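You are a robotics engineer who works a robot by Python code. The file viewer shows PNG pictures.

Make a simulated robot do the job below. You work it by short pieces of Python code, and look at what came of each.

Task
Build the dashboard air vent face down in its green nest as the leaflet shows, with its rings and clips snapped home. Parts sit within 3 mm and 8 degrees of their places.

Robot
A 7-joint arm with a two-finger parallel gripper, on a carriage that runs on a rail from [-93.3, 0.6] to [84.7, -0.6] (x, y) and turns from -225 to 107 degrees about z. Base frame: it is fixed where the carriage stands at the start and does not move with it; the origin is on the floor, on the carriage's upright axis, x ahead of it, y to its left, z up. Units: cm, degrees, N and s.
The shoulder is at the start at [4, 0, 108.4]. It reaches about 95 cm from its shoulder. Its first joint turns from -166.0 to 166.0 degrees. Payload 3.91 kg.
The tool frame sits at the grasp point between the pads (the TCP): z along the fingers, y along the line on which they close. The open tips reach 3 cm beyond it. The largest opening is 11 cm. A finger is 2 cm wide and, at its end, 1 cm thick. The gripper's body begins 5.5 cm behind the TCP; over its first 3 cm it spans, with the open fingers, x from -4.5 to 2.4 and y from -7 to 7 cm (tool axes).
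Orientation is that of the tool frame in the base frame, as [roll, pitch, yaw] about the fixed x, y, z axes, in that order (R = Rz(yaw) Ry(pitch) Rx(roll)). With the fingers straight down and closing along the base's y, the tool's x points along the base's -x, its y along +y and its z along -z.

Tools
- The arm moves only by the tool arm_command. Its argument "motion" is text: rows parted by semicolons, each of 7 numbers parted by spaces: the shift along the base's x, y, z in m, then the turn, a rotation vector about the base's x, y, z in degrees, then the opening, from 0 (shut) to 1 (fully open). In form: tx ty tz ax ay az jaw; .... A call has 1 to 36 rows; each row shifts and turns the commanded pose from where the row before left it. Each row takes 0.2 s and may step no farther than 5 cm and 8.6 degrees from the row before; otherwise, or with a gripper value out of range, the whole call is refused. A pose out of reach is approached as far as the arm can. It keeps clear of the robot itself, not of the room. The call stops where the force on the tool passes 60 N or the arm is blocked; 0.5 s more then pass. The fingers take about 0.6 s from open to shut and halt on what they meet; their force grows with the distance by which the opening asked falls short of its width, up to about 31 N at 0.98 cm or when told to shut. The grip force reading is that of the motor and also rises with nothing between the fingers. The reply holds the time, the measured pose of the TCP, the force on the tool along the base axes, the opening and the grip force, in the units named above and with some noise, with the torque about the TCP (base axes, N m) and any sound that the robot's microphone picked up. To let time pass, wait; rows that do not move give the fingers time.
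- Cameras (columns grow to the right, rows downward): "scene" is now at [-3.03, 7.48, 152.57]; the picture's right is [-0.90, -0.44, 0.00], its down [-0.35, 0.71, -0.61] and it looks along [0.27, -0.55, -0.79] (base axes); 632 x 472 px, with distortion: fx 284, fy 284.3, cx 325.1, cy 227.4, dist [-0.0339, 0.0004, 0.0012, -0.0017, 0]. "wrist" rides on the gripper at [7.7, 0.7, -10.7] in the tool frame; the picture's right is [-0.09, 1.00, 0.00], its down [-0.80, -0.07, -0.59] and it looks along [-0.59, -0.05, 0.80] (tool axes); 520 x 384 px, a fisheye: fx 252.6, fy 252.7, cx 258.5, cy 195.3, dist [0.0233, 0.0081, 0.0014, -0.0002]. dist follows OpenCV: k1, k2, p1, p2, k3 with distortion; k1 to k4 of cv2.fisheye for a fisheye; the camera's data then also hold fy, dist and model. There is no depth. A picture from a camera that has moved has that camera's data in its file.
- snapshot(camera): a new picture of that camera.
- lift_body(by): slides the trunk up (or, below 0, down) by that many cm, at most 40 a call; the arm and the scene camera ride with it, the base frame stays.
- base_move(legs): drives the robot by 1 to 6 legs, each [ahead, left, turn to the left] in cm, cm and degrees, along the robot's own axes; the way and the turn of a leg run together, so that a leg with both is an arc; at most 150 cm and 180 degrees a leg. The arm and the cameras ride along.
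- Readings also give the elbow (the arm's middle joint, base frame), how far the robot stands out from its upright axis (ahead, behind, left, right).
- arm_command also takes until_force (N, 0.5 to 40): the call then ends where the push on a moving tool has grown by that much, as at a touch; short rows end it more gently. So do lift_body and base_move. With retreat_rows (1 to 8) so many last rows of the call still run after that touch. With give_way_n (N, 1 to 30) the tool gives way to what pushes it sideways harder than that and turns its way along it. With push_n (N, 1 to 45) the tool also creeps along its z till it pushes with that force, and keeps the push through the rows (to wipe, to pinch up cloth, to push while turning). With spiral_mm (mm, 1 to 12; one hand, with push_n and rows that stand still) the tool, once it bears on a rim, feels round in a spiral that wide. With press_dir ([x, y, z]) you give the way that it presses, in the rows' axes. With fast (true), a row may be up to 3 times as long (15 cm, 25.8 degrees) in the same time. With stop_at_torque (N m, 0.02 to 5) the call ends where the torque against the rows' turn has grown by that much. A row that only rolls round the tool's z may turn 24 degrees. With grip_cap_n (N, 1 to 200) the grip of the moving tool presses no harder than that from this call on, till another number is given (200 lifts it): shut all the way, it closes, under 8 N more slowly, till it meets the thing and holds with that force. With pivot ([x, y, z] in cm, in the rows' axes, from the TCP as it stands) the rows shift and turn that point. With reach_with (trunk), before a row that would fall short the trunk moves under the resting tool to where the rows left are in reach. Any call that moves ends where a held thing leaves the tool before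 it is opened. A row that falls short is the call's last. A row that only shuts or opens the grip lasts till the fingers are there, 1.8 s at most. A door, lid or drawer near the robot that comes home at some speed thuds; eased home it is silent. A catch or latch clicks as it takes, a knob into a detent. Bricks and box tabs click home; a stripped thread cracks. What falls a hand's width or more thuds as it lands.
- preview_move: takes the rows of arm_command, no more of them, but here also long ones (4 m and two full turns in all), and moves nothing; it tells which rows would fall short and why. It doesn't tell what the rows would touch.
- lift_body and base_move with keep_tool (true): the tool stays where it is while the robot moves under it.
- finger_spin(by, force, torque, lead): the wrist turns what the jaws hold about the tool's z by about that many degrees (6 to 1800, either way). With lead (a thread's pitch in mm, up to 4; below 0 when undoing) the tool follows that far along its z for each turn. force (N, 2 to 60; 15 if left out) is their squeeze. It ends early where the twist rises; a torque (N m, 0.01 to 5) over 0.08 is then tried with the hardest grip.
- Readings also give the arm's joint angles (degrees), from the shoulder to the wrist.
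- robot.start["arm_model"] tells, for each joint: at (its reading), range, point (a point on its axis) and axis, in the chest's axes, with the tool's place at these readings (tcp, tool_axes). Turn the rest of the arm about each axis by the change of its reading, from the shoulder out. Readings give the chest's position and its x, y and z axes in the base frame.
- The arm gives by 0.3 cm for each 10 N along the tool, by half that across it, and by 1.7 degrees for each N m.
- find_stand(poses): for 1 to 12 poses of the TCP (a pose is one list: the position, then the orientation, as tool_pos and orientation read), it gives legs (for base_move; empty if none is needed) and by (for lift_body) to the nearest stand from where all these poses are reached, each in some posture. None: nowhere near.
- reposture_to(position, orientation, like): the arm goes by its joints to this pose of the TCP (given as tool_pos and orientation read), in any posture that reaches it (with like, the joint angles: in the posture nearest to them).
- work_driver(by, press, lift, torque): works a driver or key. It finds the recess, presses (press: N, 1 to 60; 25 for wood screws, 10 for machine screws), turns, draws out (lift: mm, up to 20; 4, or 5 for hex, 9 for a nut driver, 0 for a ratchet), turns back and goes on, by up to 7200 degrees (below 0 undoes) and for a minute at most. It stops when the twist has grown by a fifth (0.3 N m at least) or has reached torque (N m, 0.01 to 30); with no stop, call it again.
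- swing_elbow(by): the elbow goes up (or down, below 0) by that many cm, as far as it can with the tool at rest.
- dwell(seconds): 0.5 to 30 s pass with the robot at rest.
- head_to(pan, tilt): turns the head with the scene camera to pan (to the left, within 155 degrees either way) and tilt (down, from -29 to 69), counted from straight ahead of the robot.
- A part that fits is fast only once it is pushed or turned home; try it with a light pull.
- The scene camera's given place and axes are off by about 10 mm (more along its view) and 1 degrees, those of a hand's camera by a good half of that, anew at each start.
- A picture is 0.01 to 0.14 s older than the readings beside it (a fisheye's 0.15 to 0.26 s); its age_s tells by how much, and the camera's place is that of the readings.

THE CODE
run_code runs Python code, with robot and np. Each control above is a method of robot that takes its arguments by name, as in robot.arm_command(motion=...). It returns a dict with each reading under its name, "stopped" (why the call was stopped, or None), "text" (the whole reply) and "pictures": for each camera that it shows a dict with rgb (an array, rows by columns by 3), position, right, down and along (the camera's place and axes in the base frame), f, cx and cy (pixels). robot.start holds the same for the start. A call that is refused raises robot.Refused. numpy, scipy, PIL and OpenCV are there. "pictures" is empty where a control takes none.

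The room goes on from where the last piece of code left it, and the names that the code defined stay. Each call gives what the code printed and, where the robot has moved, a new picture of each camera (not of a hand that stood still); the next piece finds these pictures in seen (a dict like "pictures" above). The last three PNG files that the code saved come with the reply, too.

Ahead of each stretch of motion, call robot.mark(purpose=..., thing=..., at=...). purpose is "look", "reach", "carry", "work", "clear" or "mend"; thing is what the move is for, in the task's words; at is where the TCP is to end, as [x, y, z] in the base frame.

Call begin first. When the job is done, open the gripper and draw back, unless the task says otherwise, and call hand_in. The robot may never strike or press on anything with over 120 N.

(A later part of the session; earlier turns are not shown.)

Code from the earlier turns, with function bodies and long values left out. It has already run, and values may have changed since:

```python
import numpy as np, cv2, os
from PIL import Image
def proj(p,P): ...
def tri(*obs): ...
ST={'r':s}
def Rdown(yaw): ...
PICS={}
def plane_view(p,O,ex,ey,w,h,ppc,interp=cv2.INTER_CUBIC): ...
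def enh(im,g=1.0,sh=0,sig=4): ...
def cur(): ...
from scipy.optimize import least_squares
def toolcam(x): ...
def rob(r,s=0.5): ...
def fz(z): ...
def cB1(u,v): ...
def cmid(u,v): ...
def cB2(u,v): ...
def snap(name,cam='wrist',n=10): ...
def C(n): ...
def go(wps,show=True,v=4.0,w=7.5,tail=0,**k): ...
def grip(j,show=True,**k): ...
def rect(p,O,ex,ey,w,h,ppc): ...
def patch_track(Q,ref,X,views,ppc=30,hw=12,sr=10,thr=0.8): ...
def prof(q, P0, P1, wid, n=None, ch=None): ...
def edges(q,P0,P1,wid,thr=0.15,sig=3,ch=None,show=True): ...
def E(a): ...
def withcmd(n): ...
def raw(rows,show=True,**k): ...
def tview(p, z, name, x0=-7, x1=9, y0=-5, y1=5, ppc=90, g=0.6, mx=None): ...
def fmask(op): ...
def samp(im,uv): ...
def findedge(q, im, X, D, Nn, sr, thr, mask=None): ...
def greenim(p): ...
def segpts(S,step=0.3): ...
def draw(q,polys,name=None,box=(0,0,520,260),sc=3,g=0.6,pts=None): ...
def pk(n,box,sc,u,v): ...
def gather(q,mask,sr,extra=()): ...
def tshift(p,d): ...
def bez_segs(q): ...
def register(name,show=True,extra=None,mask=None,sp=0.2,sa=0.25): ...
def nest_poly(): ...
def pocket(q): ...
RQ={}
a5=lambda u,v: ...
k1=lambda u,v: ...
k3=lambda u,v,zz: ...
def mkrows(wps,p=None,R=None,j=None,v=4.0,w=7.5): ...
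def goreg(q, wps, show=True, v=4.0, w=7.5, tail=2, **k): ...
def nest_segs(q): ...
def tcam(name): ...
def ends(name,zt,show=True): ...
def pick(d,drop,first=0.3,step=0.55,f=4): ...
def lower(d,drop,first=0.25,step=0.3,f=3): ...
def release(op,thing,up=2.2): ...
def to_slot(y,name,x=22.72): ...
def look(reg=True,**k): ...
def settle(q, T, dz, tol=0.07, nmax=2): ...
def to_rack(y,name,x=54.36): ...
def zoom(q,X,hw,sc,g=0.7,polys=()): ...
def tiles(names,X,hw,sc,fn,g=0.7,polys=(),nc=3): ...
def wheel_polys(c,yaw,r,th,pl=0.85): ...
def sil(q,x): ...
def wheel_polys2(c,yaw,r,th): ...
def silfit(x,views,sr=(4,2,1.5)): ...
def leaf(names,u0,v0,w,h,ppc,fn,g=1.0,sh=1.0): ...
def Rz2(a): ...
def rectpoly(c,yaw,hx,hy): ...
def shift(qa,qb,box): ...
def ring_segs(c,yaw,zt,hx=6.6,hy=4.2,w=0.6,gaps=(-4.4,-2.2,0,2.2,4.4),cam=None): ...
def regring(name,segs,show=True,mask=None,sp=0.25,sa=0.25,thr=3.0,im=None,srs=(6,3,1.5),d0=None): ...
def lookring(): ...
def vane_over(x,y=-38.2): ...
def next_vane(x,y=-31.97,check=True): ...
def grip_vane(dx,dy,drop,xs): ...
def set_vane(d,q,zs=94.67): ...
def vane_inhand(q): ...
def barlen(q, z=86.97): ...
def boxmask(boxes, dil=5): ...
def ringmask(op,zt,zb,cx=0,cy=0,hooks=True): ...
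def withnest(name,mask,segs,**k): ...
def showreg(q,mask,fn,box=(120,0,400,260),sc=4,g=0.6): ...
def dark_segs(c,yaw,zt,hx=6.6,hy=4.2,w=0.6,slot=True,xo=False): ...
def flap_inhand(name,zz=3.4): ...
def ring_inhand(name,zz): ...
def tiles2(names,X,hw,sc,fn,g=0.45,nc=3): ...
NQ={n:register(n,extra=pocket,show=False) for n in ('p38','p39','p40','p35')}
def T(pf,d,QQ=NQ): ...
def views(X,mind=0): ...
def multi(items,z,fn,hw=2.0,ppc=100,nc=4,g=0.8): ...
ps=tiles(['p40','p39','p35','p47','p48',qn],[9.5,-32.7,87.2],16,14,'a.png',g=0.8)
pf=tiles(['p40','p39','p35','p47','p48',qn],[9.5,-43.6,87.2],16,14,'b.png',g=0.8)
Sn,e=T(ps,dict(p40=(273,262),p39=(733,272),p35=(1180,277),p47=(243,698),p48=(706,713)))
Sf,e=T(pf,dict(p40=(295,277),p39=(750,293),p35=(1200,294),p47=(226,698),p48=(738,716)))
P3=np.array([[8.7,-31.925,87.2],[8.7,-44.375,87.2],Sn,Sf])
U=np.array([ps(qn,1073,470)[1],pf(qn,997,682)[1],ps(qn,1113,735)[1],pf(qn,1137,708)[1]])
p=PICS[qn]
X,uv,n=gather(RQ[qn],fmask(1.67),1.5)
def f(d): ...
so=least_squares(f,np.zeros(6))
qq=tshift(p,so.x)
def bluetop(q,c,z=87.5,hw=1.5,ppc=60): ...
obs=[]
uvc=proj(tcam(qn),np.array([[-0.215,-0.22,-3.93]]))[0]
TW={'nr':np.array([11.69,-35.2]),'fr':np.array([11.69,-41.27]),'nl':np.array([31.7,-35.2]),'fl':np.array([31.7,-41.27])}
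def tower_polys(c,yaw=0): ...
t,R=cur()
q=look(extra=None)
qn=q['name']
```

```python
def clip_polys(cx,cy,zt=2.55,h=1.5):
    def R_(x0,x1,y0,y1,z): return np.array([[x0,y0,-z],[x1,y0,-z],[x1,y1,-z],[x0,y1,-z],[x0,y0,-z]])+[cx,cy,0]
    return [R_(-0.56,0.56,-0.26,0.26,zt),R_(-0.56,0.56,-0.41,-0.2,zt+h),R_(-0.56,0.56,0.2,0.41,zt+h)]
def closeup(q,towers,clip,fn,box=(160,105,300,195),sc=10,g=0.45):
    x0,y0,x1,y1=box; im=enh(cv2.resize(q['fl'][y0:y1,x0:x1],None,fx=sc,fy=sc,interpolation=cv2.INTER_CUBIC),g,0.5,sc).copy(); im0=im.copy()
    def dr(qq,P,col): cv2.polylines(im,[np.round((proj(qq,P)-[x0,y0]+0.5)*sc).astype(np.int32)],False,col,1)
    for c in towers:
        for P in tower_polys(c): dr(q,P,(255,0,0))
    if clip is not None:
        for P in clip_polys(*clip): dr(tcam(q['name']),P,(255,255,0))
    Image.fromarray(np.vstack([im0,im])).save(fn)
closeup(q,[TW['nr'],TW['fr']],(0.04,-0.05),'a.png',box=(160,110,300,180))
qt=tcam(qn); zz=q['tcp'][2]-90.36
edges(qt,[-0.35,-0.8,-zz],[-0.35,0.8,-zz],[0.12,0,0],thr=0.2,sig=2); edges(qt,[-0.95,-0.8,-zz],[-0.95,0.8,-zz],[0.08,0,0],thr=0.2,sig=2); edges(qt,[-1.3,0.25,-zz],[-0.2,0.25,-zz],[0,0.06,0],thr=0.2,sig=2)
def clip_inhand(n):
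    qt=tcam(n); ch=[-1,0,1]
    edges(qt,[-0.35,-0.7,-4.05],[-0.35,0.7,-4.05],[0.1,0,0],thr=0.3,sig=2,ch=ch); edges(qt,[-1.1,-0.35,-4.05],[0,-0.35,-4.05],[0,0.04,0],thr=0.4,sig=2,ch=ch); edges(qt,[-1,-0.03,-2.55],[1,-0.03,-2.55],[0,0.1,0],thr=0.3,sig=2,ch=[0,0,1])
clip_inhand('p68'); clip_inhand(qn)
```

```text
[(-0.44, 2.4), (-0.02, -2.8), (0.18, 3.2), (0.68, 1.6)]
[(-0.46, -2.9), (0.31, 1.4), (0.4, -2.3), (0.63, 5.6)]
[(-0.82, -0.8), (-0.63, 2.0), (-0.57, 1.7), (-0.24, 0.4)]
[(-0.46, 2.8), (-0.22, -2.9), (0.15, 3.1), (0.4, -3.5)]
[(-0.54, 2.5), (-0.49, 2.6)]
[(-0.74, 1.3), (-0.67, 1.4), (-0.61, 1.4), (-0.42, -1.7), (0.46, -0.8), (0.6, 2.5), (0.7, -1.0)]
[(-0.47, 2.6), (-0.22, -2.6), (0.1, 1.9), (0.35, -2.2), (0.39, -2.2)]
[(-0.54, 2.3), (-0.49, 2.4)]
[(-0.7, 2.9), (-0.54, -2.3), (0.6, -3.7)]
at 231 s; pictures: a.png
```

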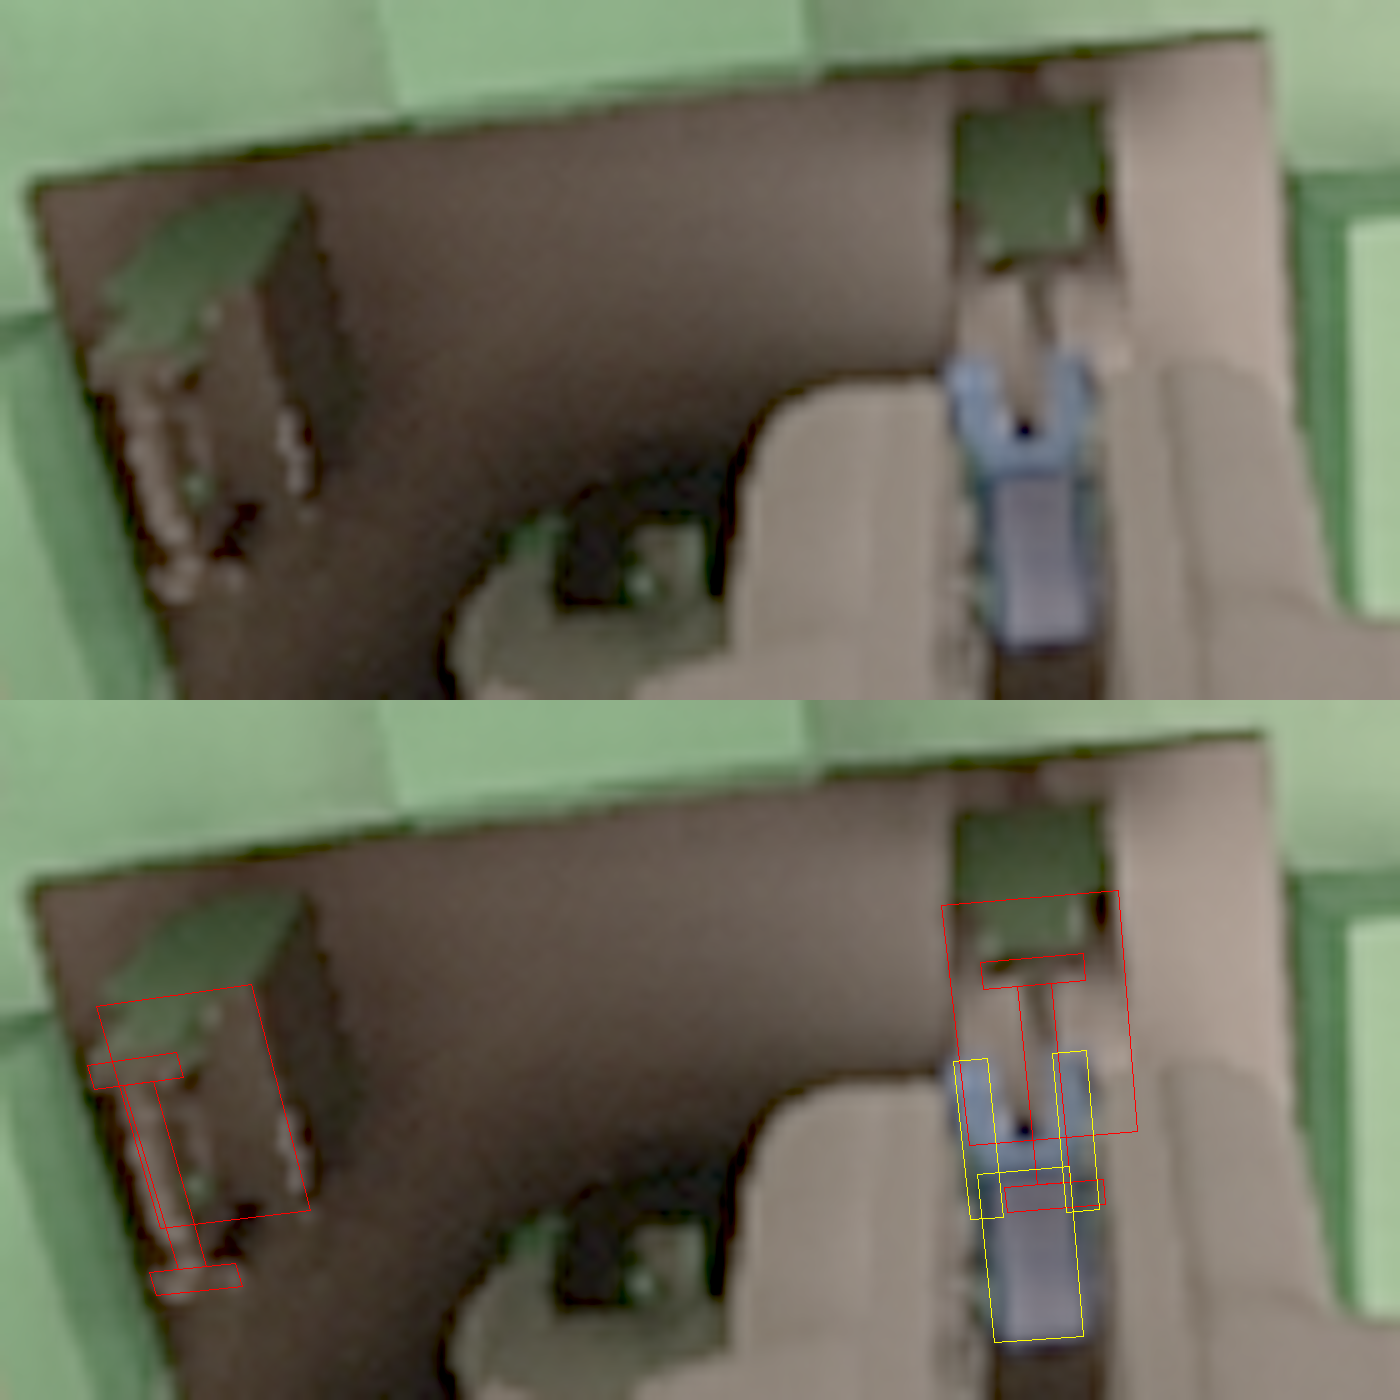

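```python
raw([[0.10,0.125,-0.25],[0,0,-0.3],[0,0,0],[0,0,0]],until_force=2.5)
q=look(extra=None); qn=q['name']
closeup(q,[TW['nr'],TW['fr']],(0.04,-0.05),'a.png',box=(160,110,300,180))
def tower_meas(q):
    qt=tcam(q['name']); zz=q['tcp'][2]-90.36; print('zz %.2f'%zz)
    edges(qt,[-0.5,-0.8,-zz],[-0.5,0.8,-zz],[0.08,0,0],thr=0.2,sig=2); edges(qt,[-1.05,-0.8,-zz],[-1.05,0.8,-zz],[0.08,0,0],thr=0.2,sig=2); edges(qt,[-1.65,-0.8,-zz],[-1.65,0.8,-zz],[0.1,0,0],thr=0.3,sig=2); edges(qt,[-1.3,0.2,-zz],[-0.2,0.2,-zz],[0,0.06,0],thr=0.2,sig=2)
tower_meas(q)
```

```text
t 232.4 TCP [ 11.42 -34.88  94.56] tilt/yaw [-0.19 -0.03 -0.33] F [0.2, 0.7, -0.3] T [0.03, 0.01, 0.01] open 0.74 grip 30.9 | stopped: None
   > mean force: [0.28, 0.11, -0.29]
p70 n 52 d [ 0.2  -0.11  0.25 -0.04 -0.04 -0.12] rms 0.15 sd [0.04 0.04 0.05 0.24 0.23 0.14] TCP [ 11.62 -34.99  94.8 ]
zz 4.44
[(-0.74, -0.9), (-0.27, -0.8), (-0.12, 3.3), (0.12, -1.3), (0.42, 3.9)]
[(-0.71, -2.2), (0.17, -1.8), (0.39, 5.3)]
[(-0.63, -1.5), (0.4, 2.7)]
[(-1.28, -0.3), (-1.09, -0.3), (-0.73, 0.9), (-0.66, 0.8), (-0.38, 1.0)]
at 232 s; pictures: scene, wrist, a.png
```

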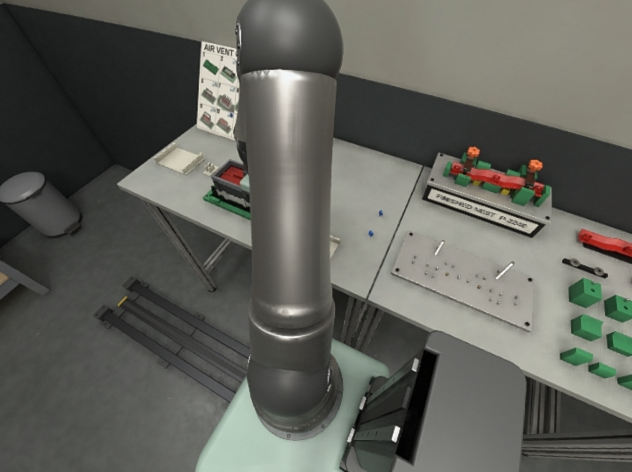

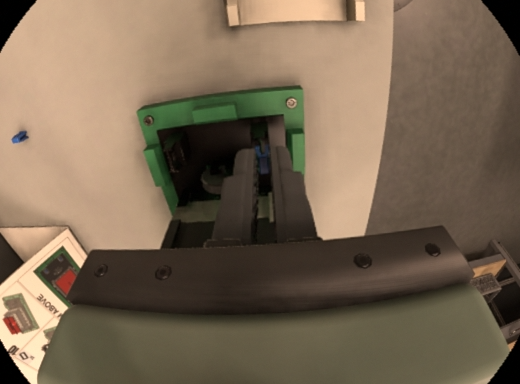

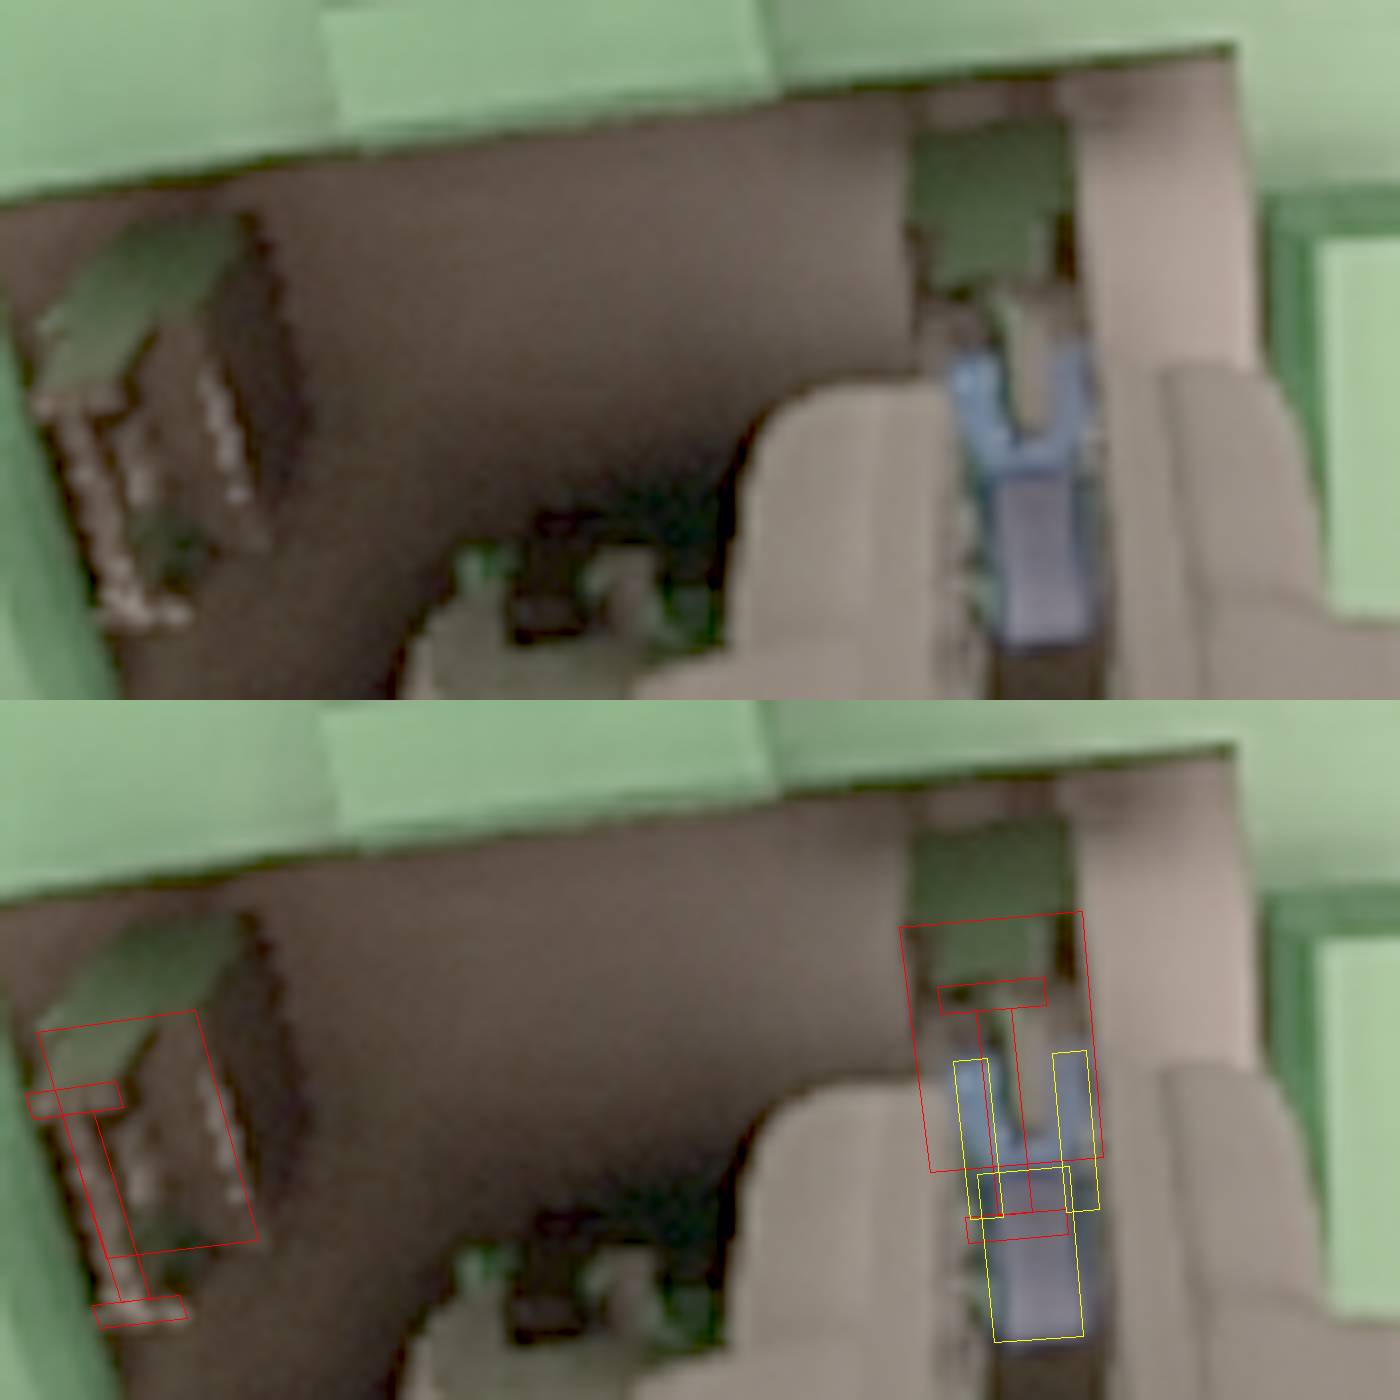

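```python
raw([[0.02,-0.15,-0.08],[0,0,0],[0,0,0]],until_force=2.5)
q=look(extra=None); qn=q['name']
closeup(q,[TW['nr'],TW['fr']],(0.04,-0.05),'a.png',box=(160,110,300,180)); tower_meas(q)
```

```text
t 233.2 TCP [ 11.53 -35.08  94.55] tilt/yaw [-0.18 -0.03 -0.27] F [-0.2, -0.4, 0.4] T [-0.01, -0.02, -0.01] open 0.74 grip 30.8 | stopped: None
   > mean force: [0.01, -0.02, -0.63]
p71 n 53 d [ 0.05 -0.1   0.13 -0.01 -0.02 -0.17] rms 0.15 sd [0.04 0.04 0.05 0.24 0.23 0.14] TCP [ 11.58 -35.18  94.68]
zz 4.32
[(-0.51, -1.8), (-0.39, 1.1), (-0.33, 1.0), (-0.1, -1.4), (0.1, 1.2), (0.22, -1.6), (0.58, 4.7)]
[(-0.52, -3.2), (-0.31, 2.2), (0.31, -1.6), (0.58, 4.8)]
[(-0.46, -1.6), (0.57, 2.7)]
[(-1.2, 0.3), (-1.03, 0.6), (-0.91, -0.4), (-0.79, 0.5), (-0.68, -0.8), (-0.59, 0.3), (-0.45, 1.2), (-0.29, -0.3), (-0.21, 0.3)]
at 233 s; pictures: scene, wrist, a.png
```

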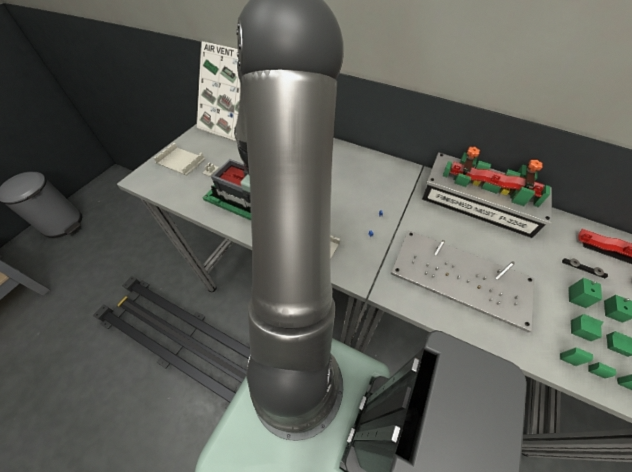

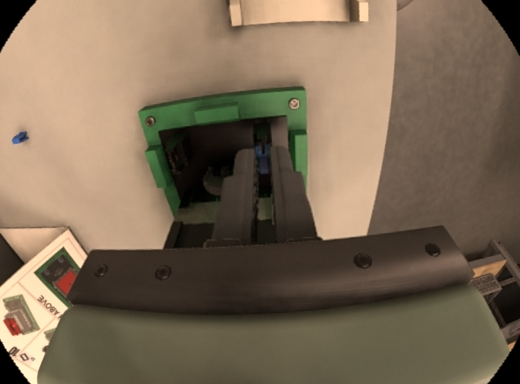

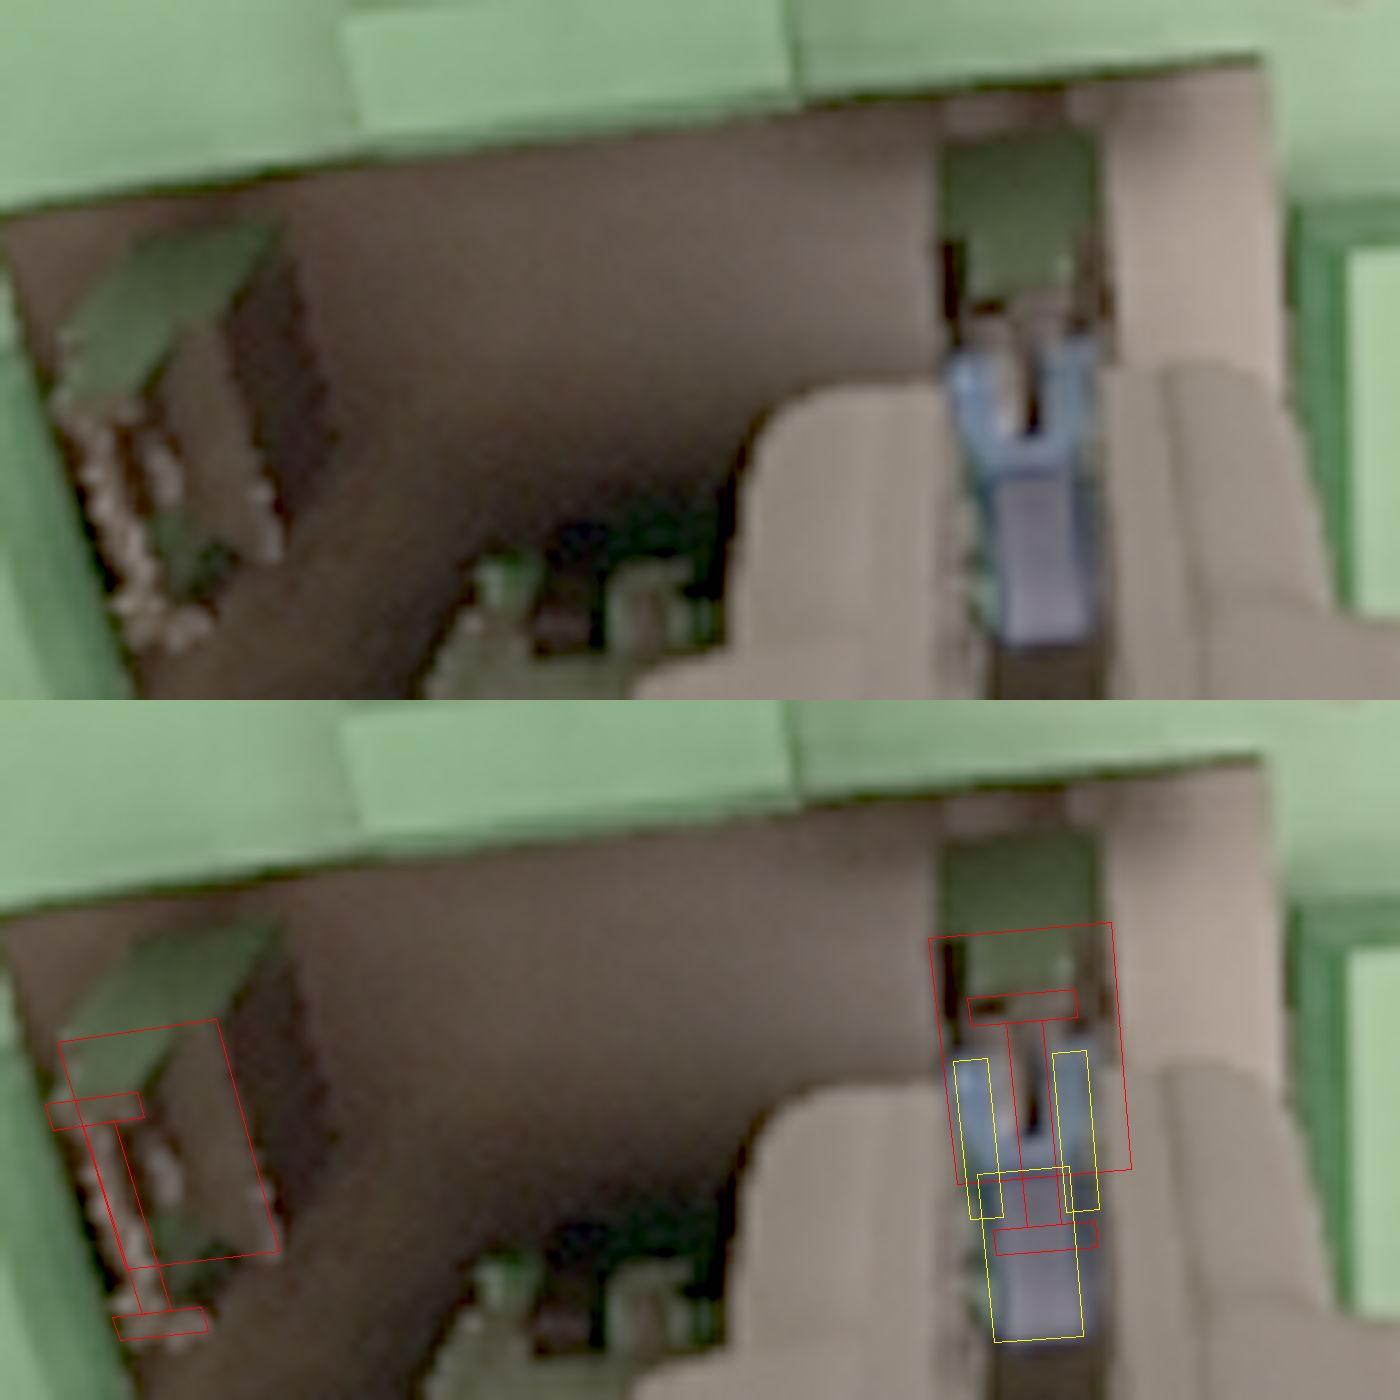

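```python
r=lower([0.04,0.02],1.6,first=0.15,step=0.22,f=5)
q=look(extra=None); qn=q['name']
closeup(q,[TW['nr'],TW['fr']],(0.04,-0.05),'a.png',box=(150,115,300,185)); clip_inhand(qn)
```

```text
t 235.5 TCP [ 11.6  -35.13  93.7 ] tilt/yaw [-0.16  0.27 -0.2 ] F [-0.3, 0.1, 0.5] T [0.03, 0.03, 0.02] open 0.74 grip 31.2 | stopped: None
   > mean force: [-0.94, 0.72, 0.35]
   > a touch in row 7; it went on from row 9
p72 n 53 d [ 0.04 -0.08  0.08  0.02 -0.03 -0.23] rms 0.17 sd [0.03 0.04 0.05 0.24 0.22 0.13] TCP [ 11.64 -35.21  93.78]
[(-0.51, 1.9), (-0.27, -1.2), (-0.23, -1.2), (0.1, 0.7), (0.14, 0.7), (0.4, -1.2), (0.45, -1.1)]
[(-0.54, 0.9), (-0.48, 0.9), (-0.42, 0.8)]
[(-0.7, 2.5), (-0.54, -1.2), (0.6, -3.8)]
at 236 s; pictures: scene, wrist, a.png
```

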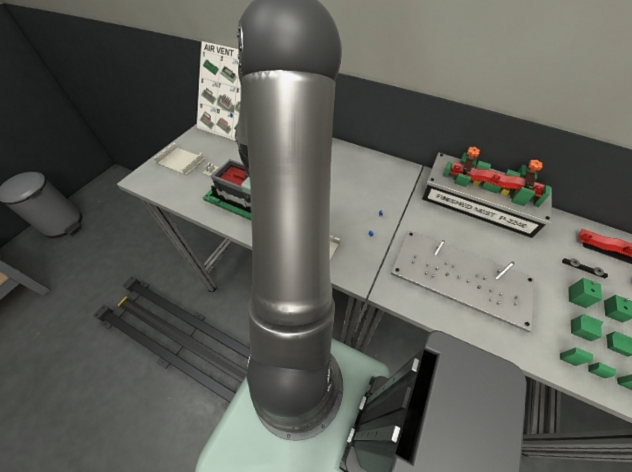

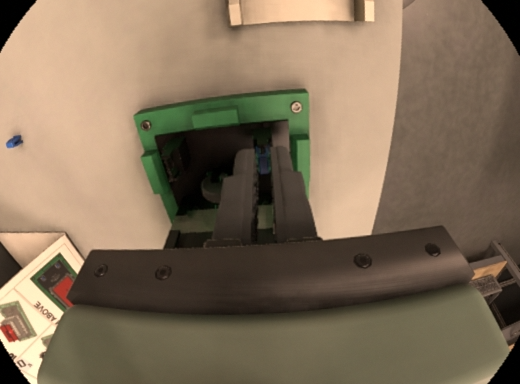

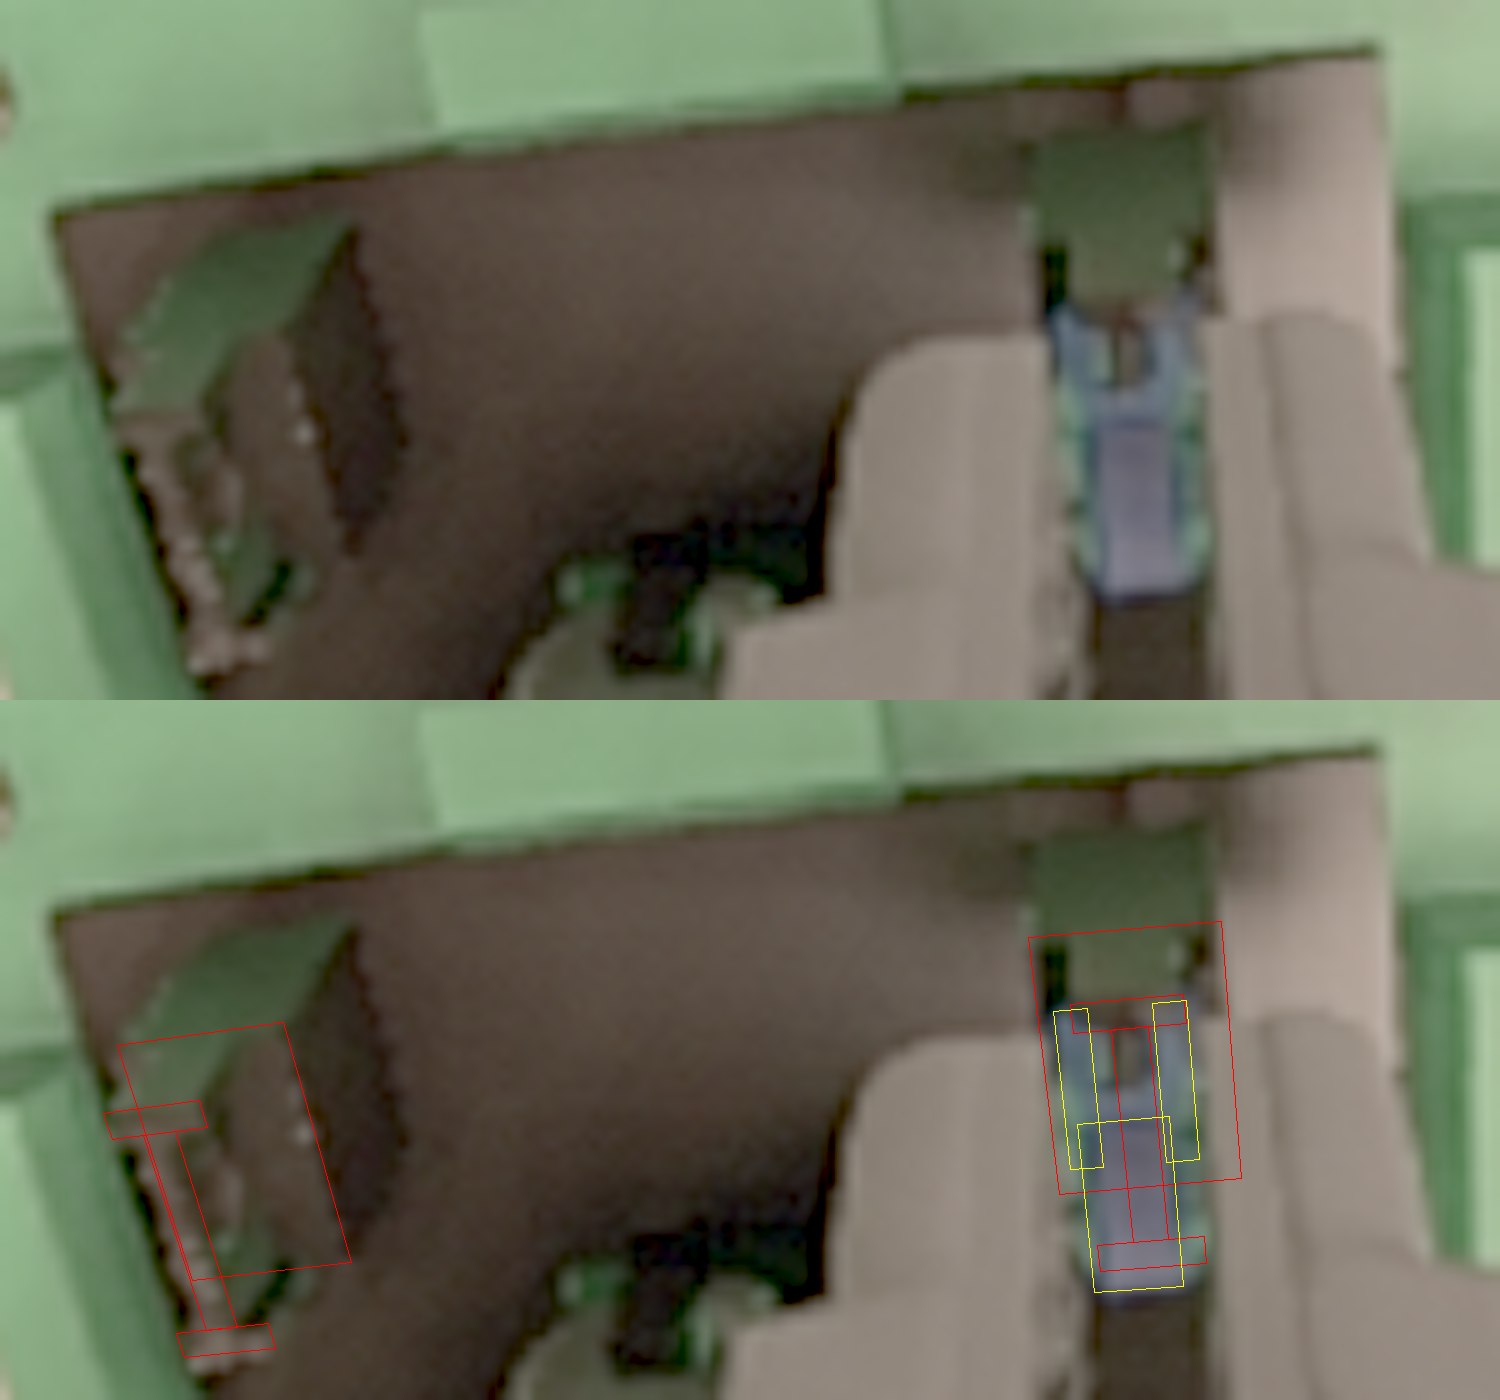

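```python
t,R=cur(); robot.mark(purpose='work',thing='clip',at=list(t-[0,0,0.4]))
r=raw([[0,0,0]]*5,push_n=18)
q=look(extra=None); qn=q['name']
closeup(q,[TW['nr'],TW['fr']],(0.04,-0.05),'a.png',box=(150,115,300,185)); clip_inhand(qn)
```

```text
t 236.8 TCP [ 11.49 -35.08  93.11] tilt/yaw [-0.03  0.26 -0.24] F [-2.5, 2.9, 15.2] T [0.12, 0.09, -0.01] open 0.76 grip 31.0 | stopped: None
   > mean force: [-3.12, 1.78, 12.57]
   > heard: snap
p73 n 53 d [ 0.17 -0.11  0.29 -0.03 -0.03 -0.17] rms 0.12 sd [0.03 0.04 0.05 0.24 0.22 0.13] TCP [ 11.65 -35.19  93.4 ]
[(-0.52, 1.3), (-0.3, -0.8), (0.22, 1.0), (0.45, -1.4)]
[(-0.55, 0.6), (-0.49, 0.5), (-0.19, 0.6), (-0.06, 0.3)]
[(-0.94, 1.8), (-0.62, 2.8), (-0.45, -1.1), (0.7, -3.5)]
at 237 s; pictures: scene, wrist, a.png
```

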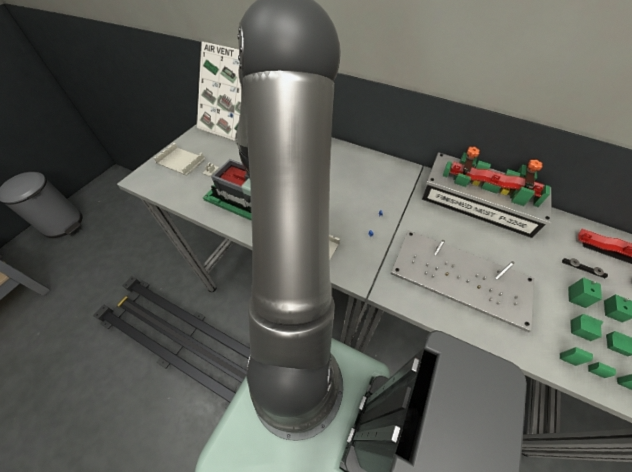

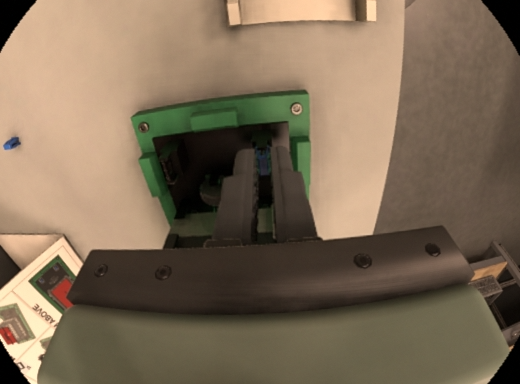

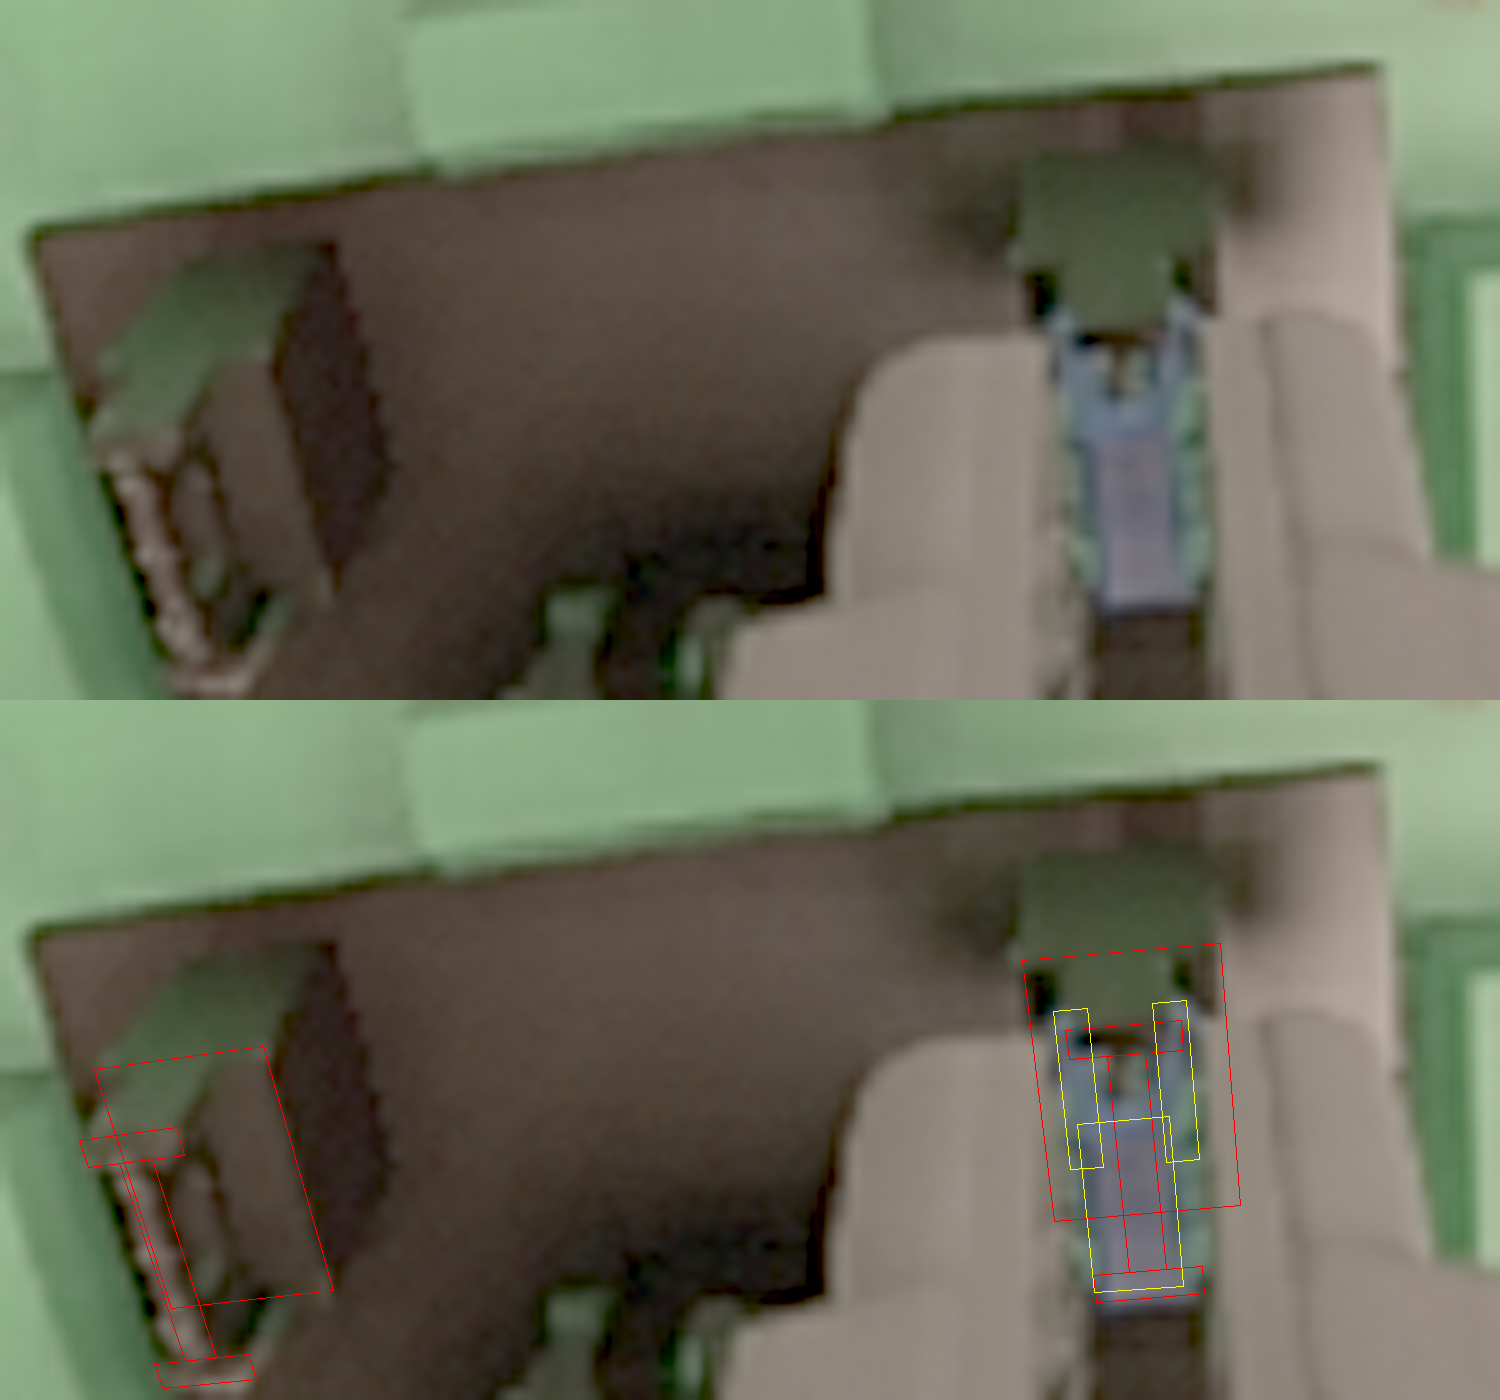

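```python
r=raw([[0,0,0.3]]*3+[[0,0,0]]*3)
q=look(extra=None); qn=q['name']
closeup(q,[TW['nr'],TW['fr']],(0.04,-0.05),'a.png',box=(150,115,300,185)); clip_inhand(qn)
```

```text
t 238.0 TCP [ 11.42 -35.12  93.5 ] tilt/yaw [ 0.03  0.27 -0.29] F [0.0, 2.1, -2.2] T [0.1, 0.05, -0.01] open 0.75 grip 30.9 | stopped: None
   > mean force: [-0.83, 2.21, -2.44]
p74 n 53 d [ 0.27 -0.09  0.11  0.01 -0.06 -0.17] rms 0.13 sd [0.03 0.04 0.05 0.24 0.22 0.13] TCP [ 11.69 -35.22  93.61]
[(-0.53, 1.1), (-0.34, -0.7), (0.22, 0.7), (0.46, -1.1)]
[(-0.35, 0.4), (-0.27, 0.4), (-0.2, 0.6), (-0.13, 0.7)]
[(-0.85, 1.3), (-0.55, 3.1), (-0.38, -1.7), (0.77, -2.9)]
at 238 s; pictures: scene, wrist, a.png
```

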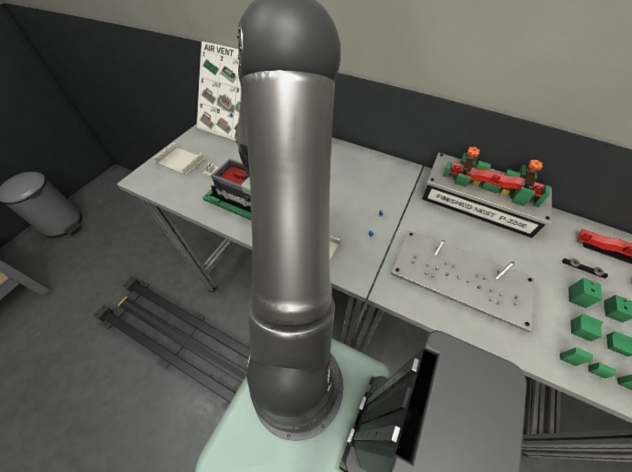

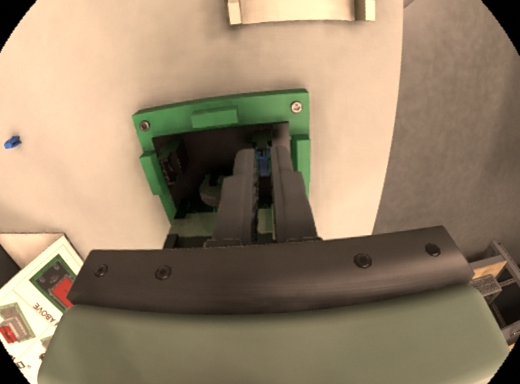

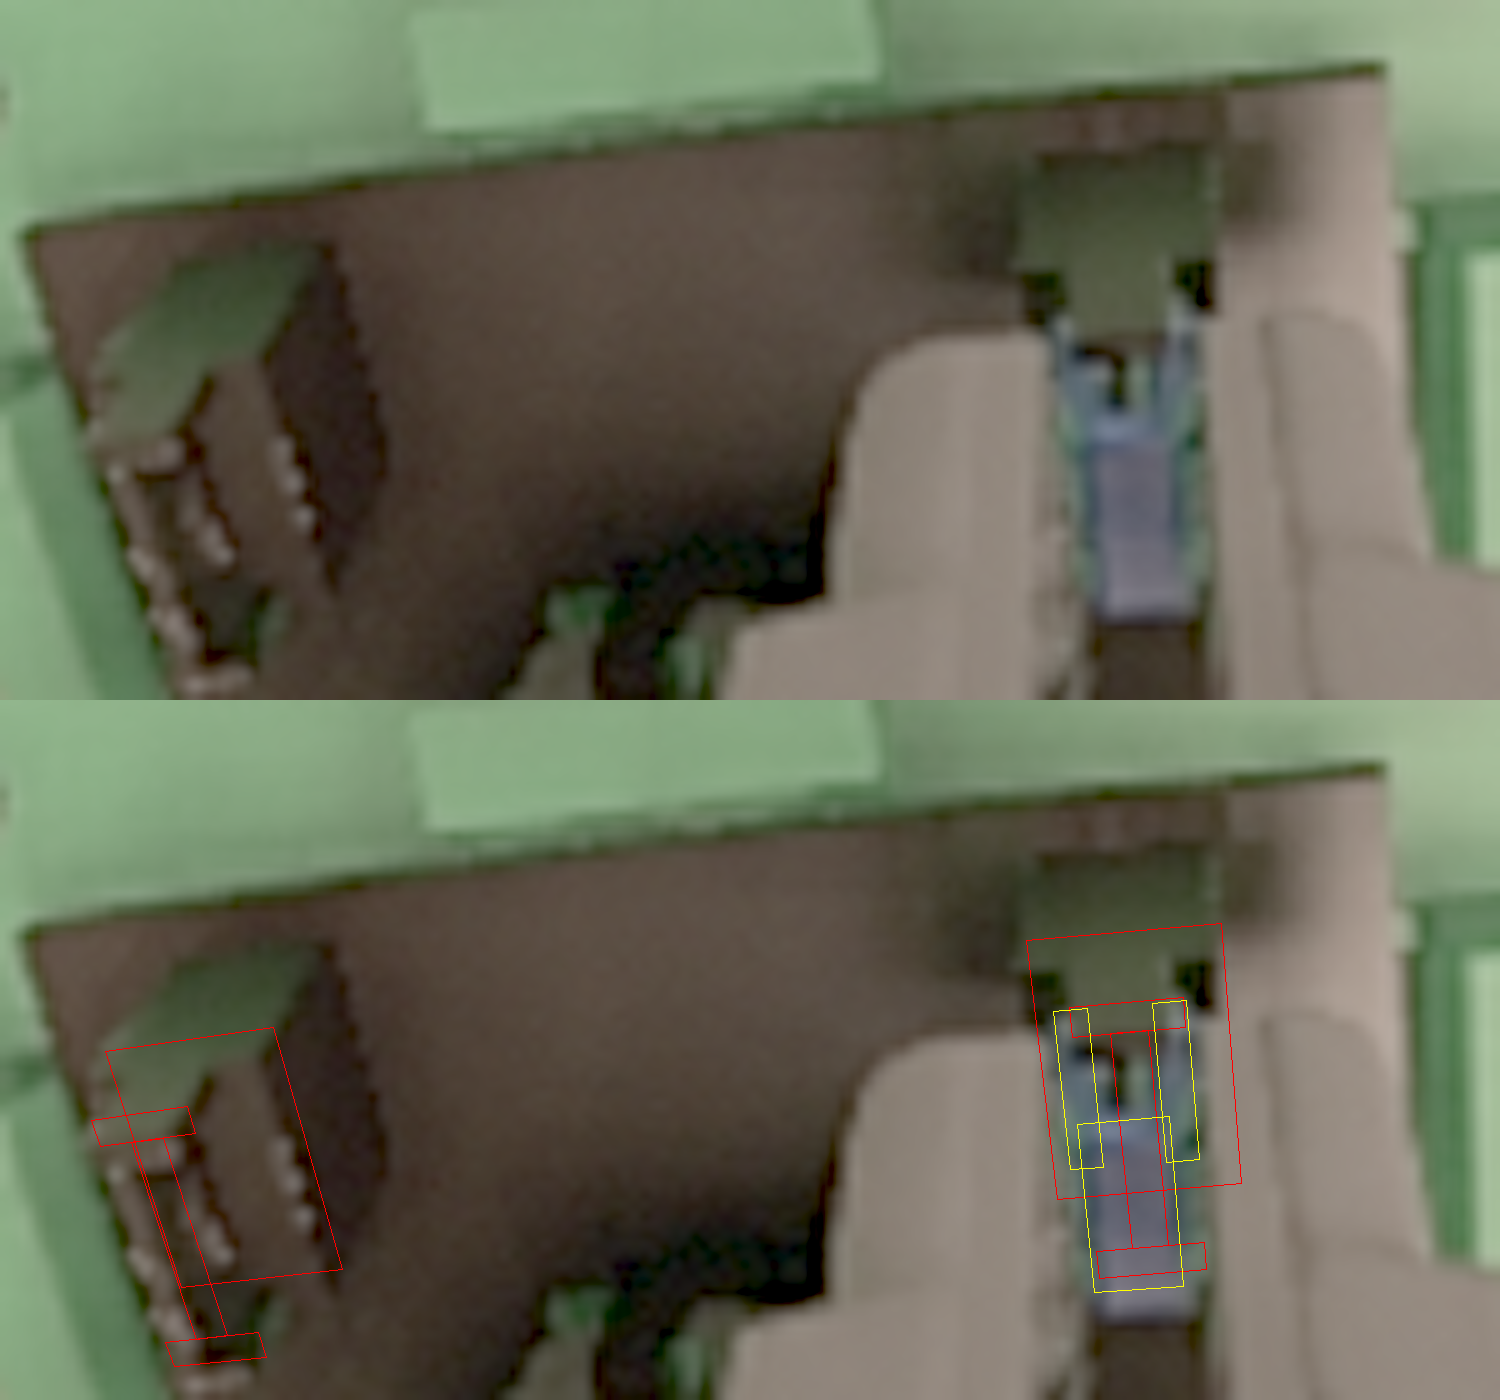

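```python
def to_clip(c,yaw,via=(),up=2.4,down=0.25):
    raw([[0,0,-down/2]]*2,until_force=6)
    release(1.7,'clip',up=up)
    t,R=cur(); go([(t+[0,0,up],None,None,up/2)],tail=2,show=False)
    q1=look(extra=None)
    robot.mark(purpose='reach',thing='clip',at=[c[0],c[1],90.0])
    go(list(via)+[([c[0],c[1],93.0],Rdown(yaw),None),([c[0],c[1],91.2],None,None,0.65)],tail=2,w=8.3)
    q=look(reg=False); zz=q['tcp'][2]-87.5
    qt=tview(PICS[q['name']],zz,'b.png',x0=-3,x1=4,y0=-2.5,y1=2.5,ppc=200,g=0.8); print(zz,ST['r']['joint angles'])
    return q1,q
q1,q=to_clip([-16.6,-42.8],-34,via=[([4,-37.2,96.5],Rdown(-10),None),([-14,-42.1,95.0],Rdown(-34),None)])
closeup(q1,[TW['nr'],TW['fr']],None,'a.png',box=(160,105,300,175))
```

```text
t 238.8 TCP [ 11.43 -35.05  93.26] tilt/yaw [-0.18  0.22 -0.24] F [-0.5, 1.1, -1.3] T [0.03, -0.02, 0.0] open 0.75 grip 31.4 | stopped: None
p75 n 53 d [ 0.22 -0.27  0.14 -0.04 -0.03 -0.18] rms 0.15 sd [0.04 0.05 0.05 0.24 0.23 0.14] TCP [ 11.7  -35.21  95.84]
t 243.1 TCP [-16.47 -42.95  91.28] tilt/yaw [  0.06   0.1  -33.9 ] F [-0.2, -0.7, 0.0] T [0.01, -0.01, -0.03] open 1.63 grip 0.1 | stopped: None
   > mean force: [0.1, -0.08, 0.46]
3.776457261865147 [98.6, 28.2, 11.9, 120.7, -10.8, 32.1, -45.0]
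at 243 s; pictures: scene, wrist, b.png, a.png
```

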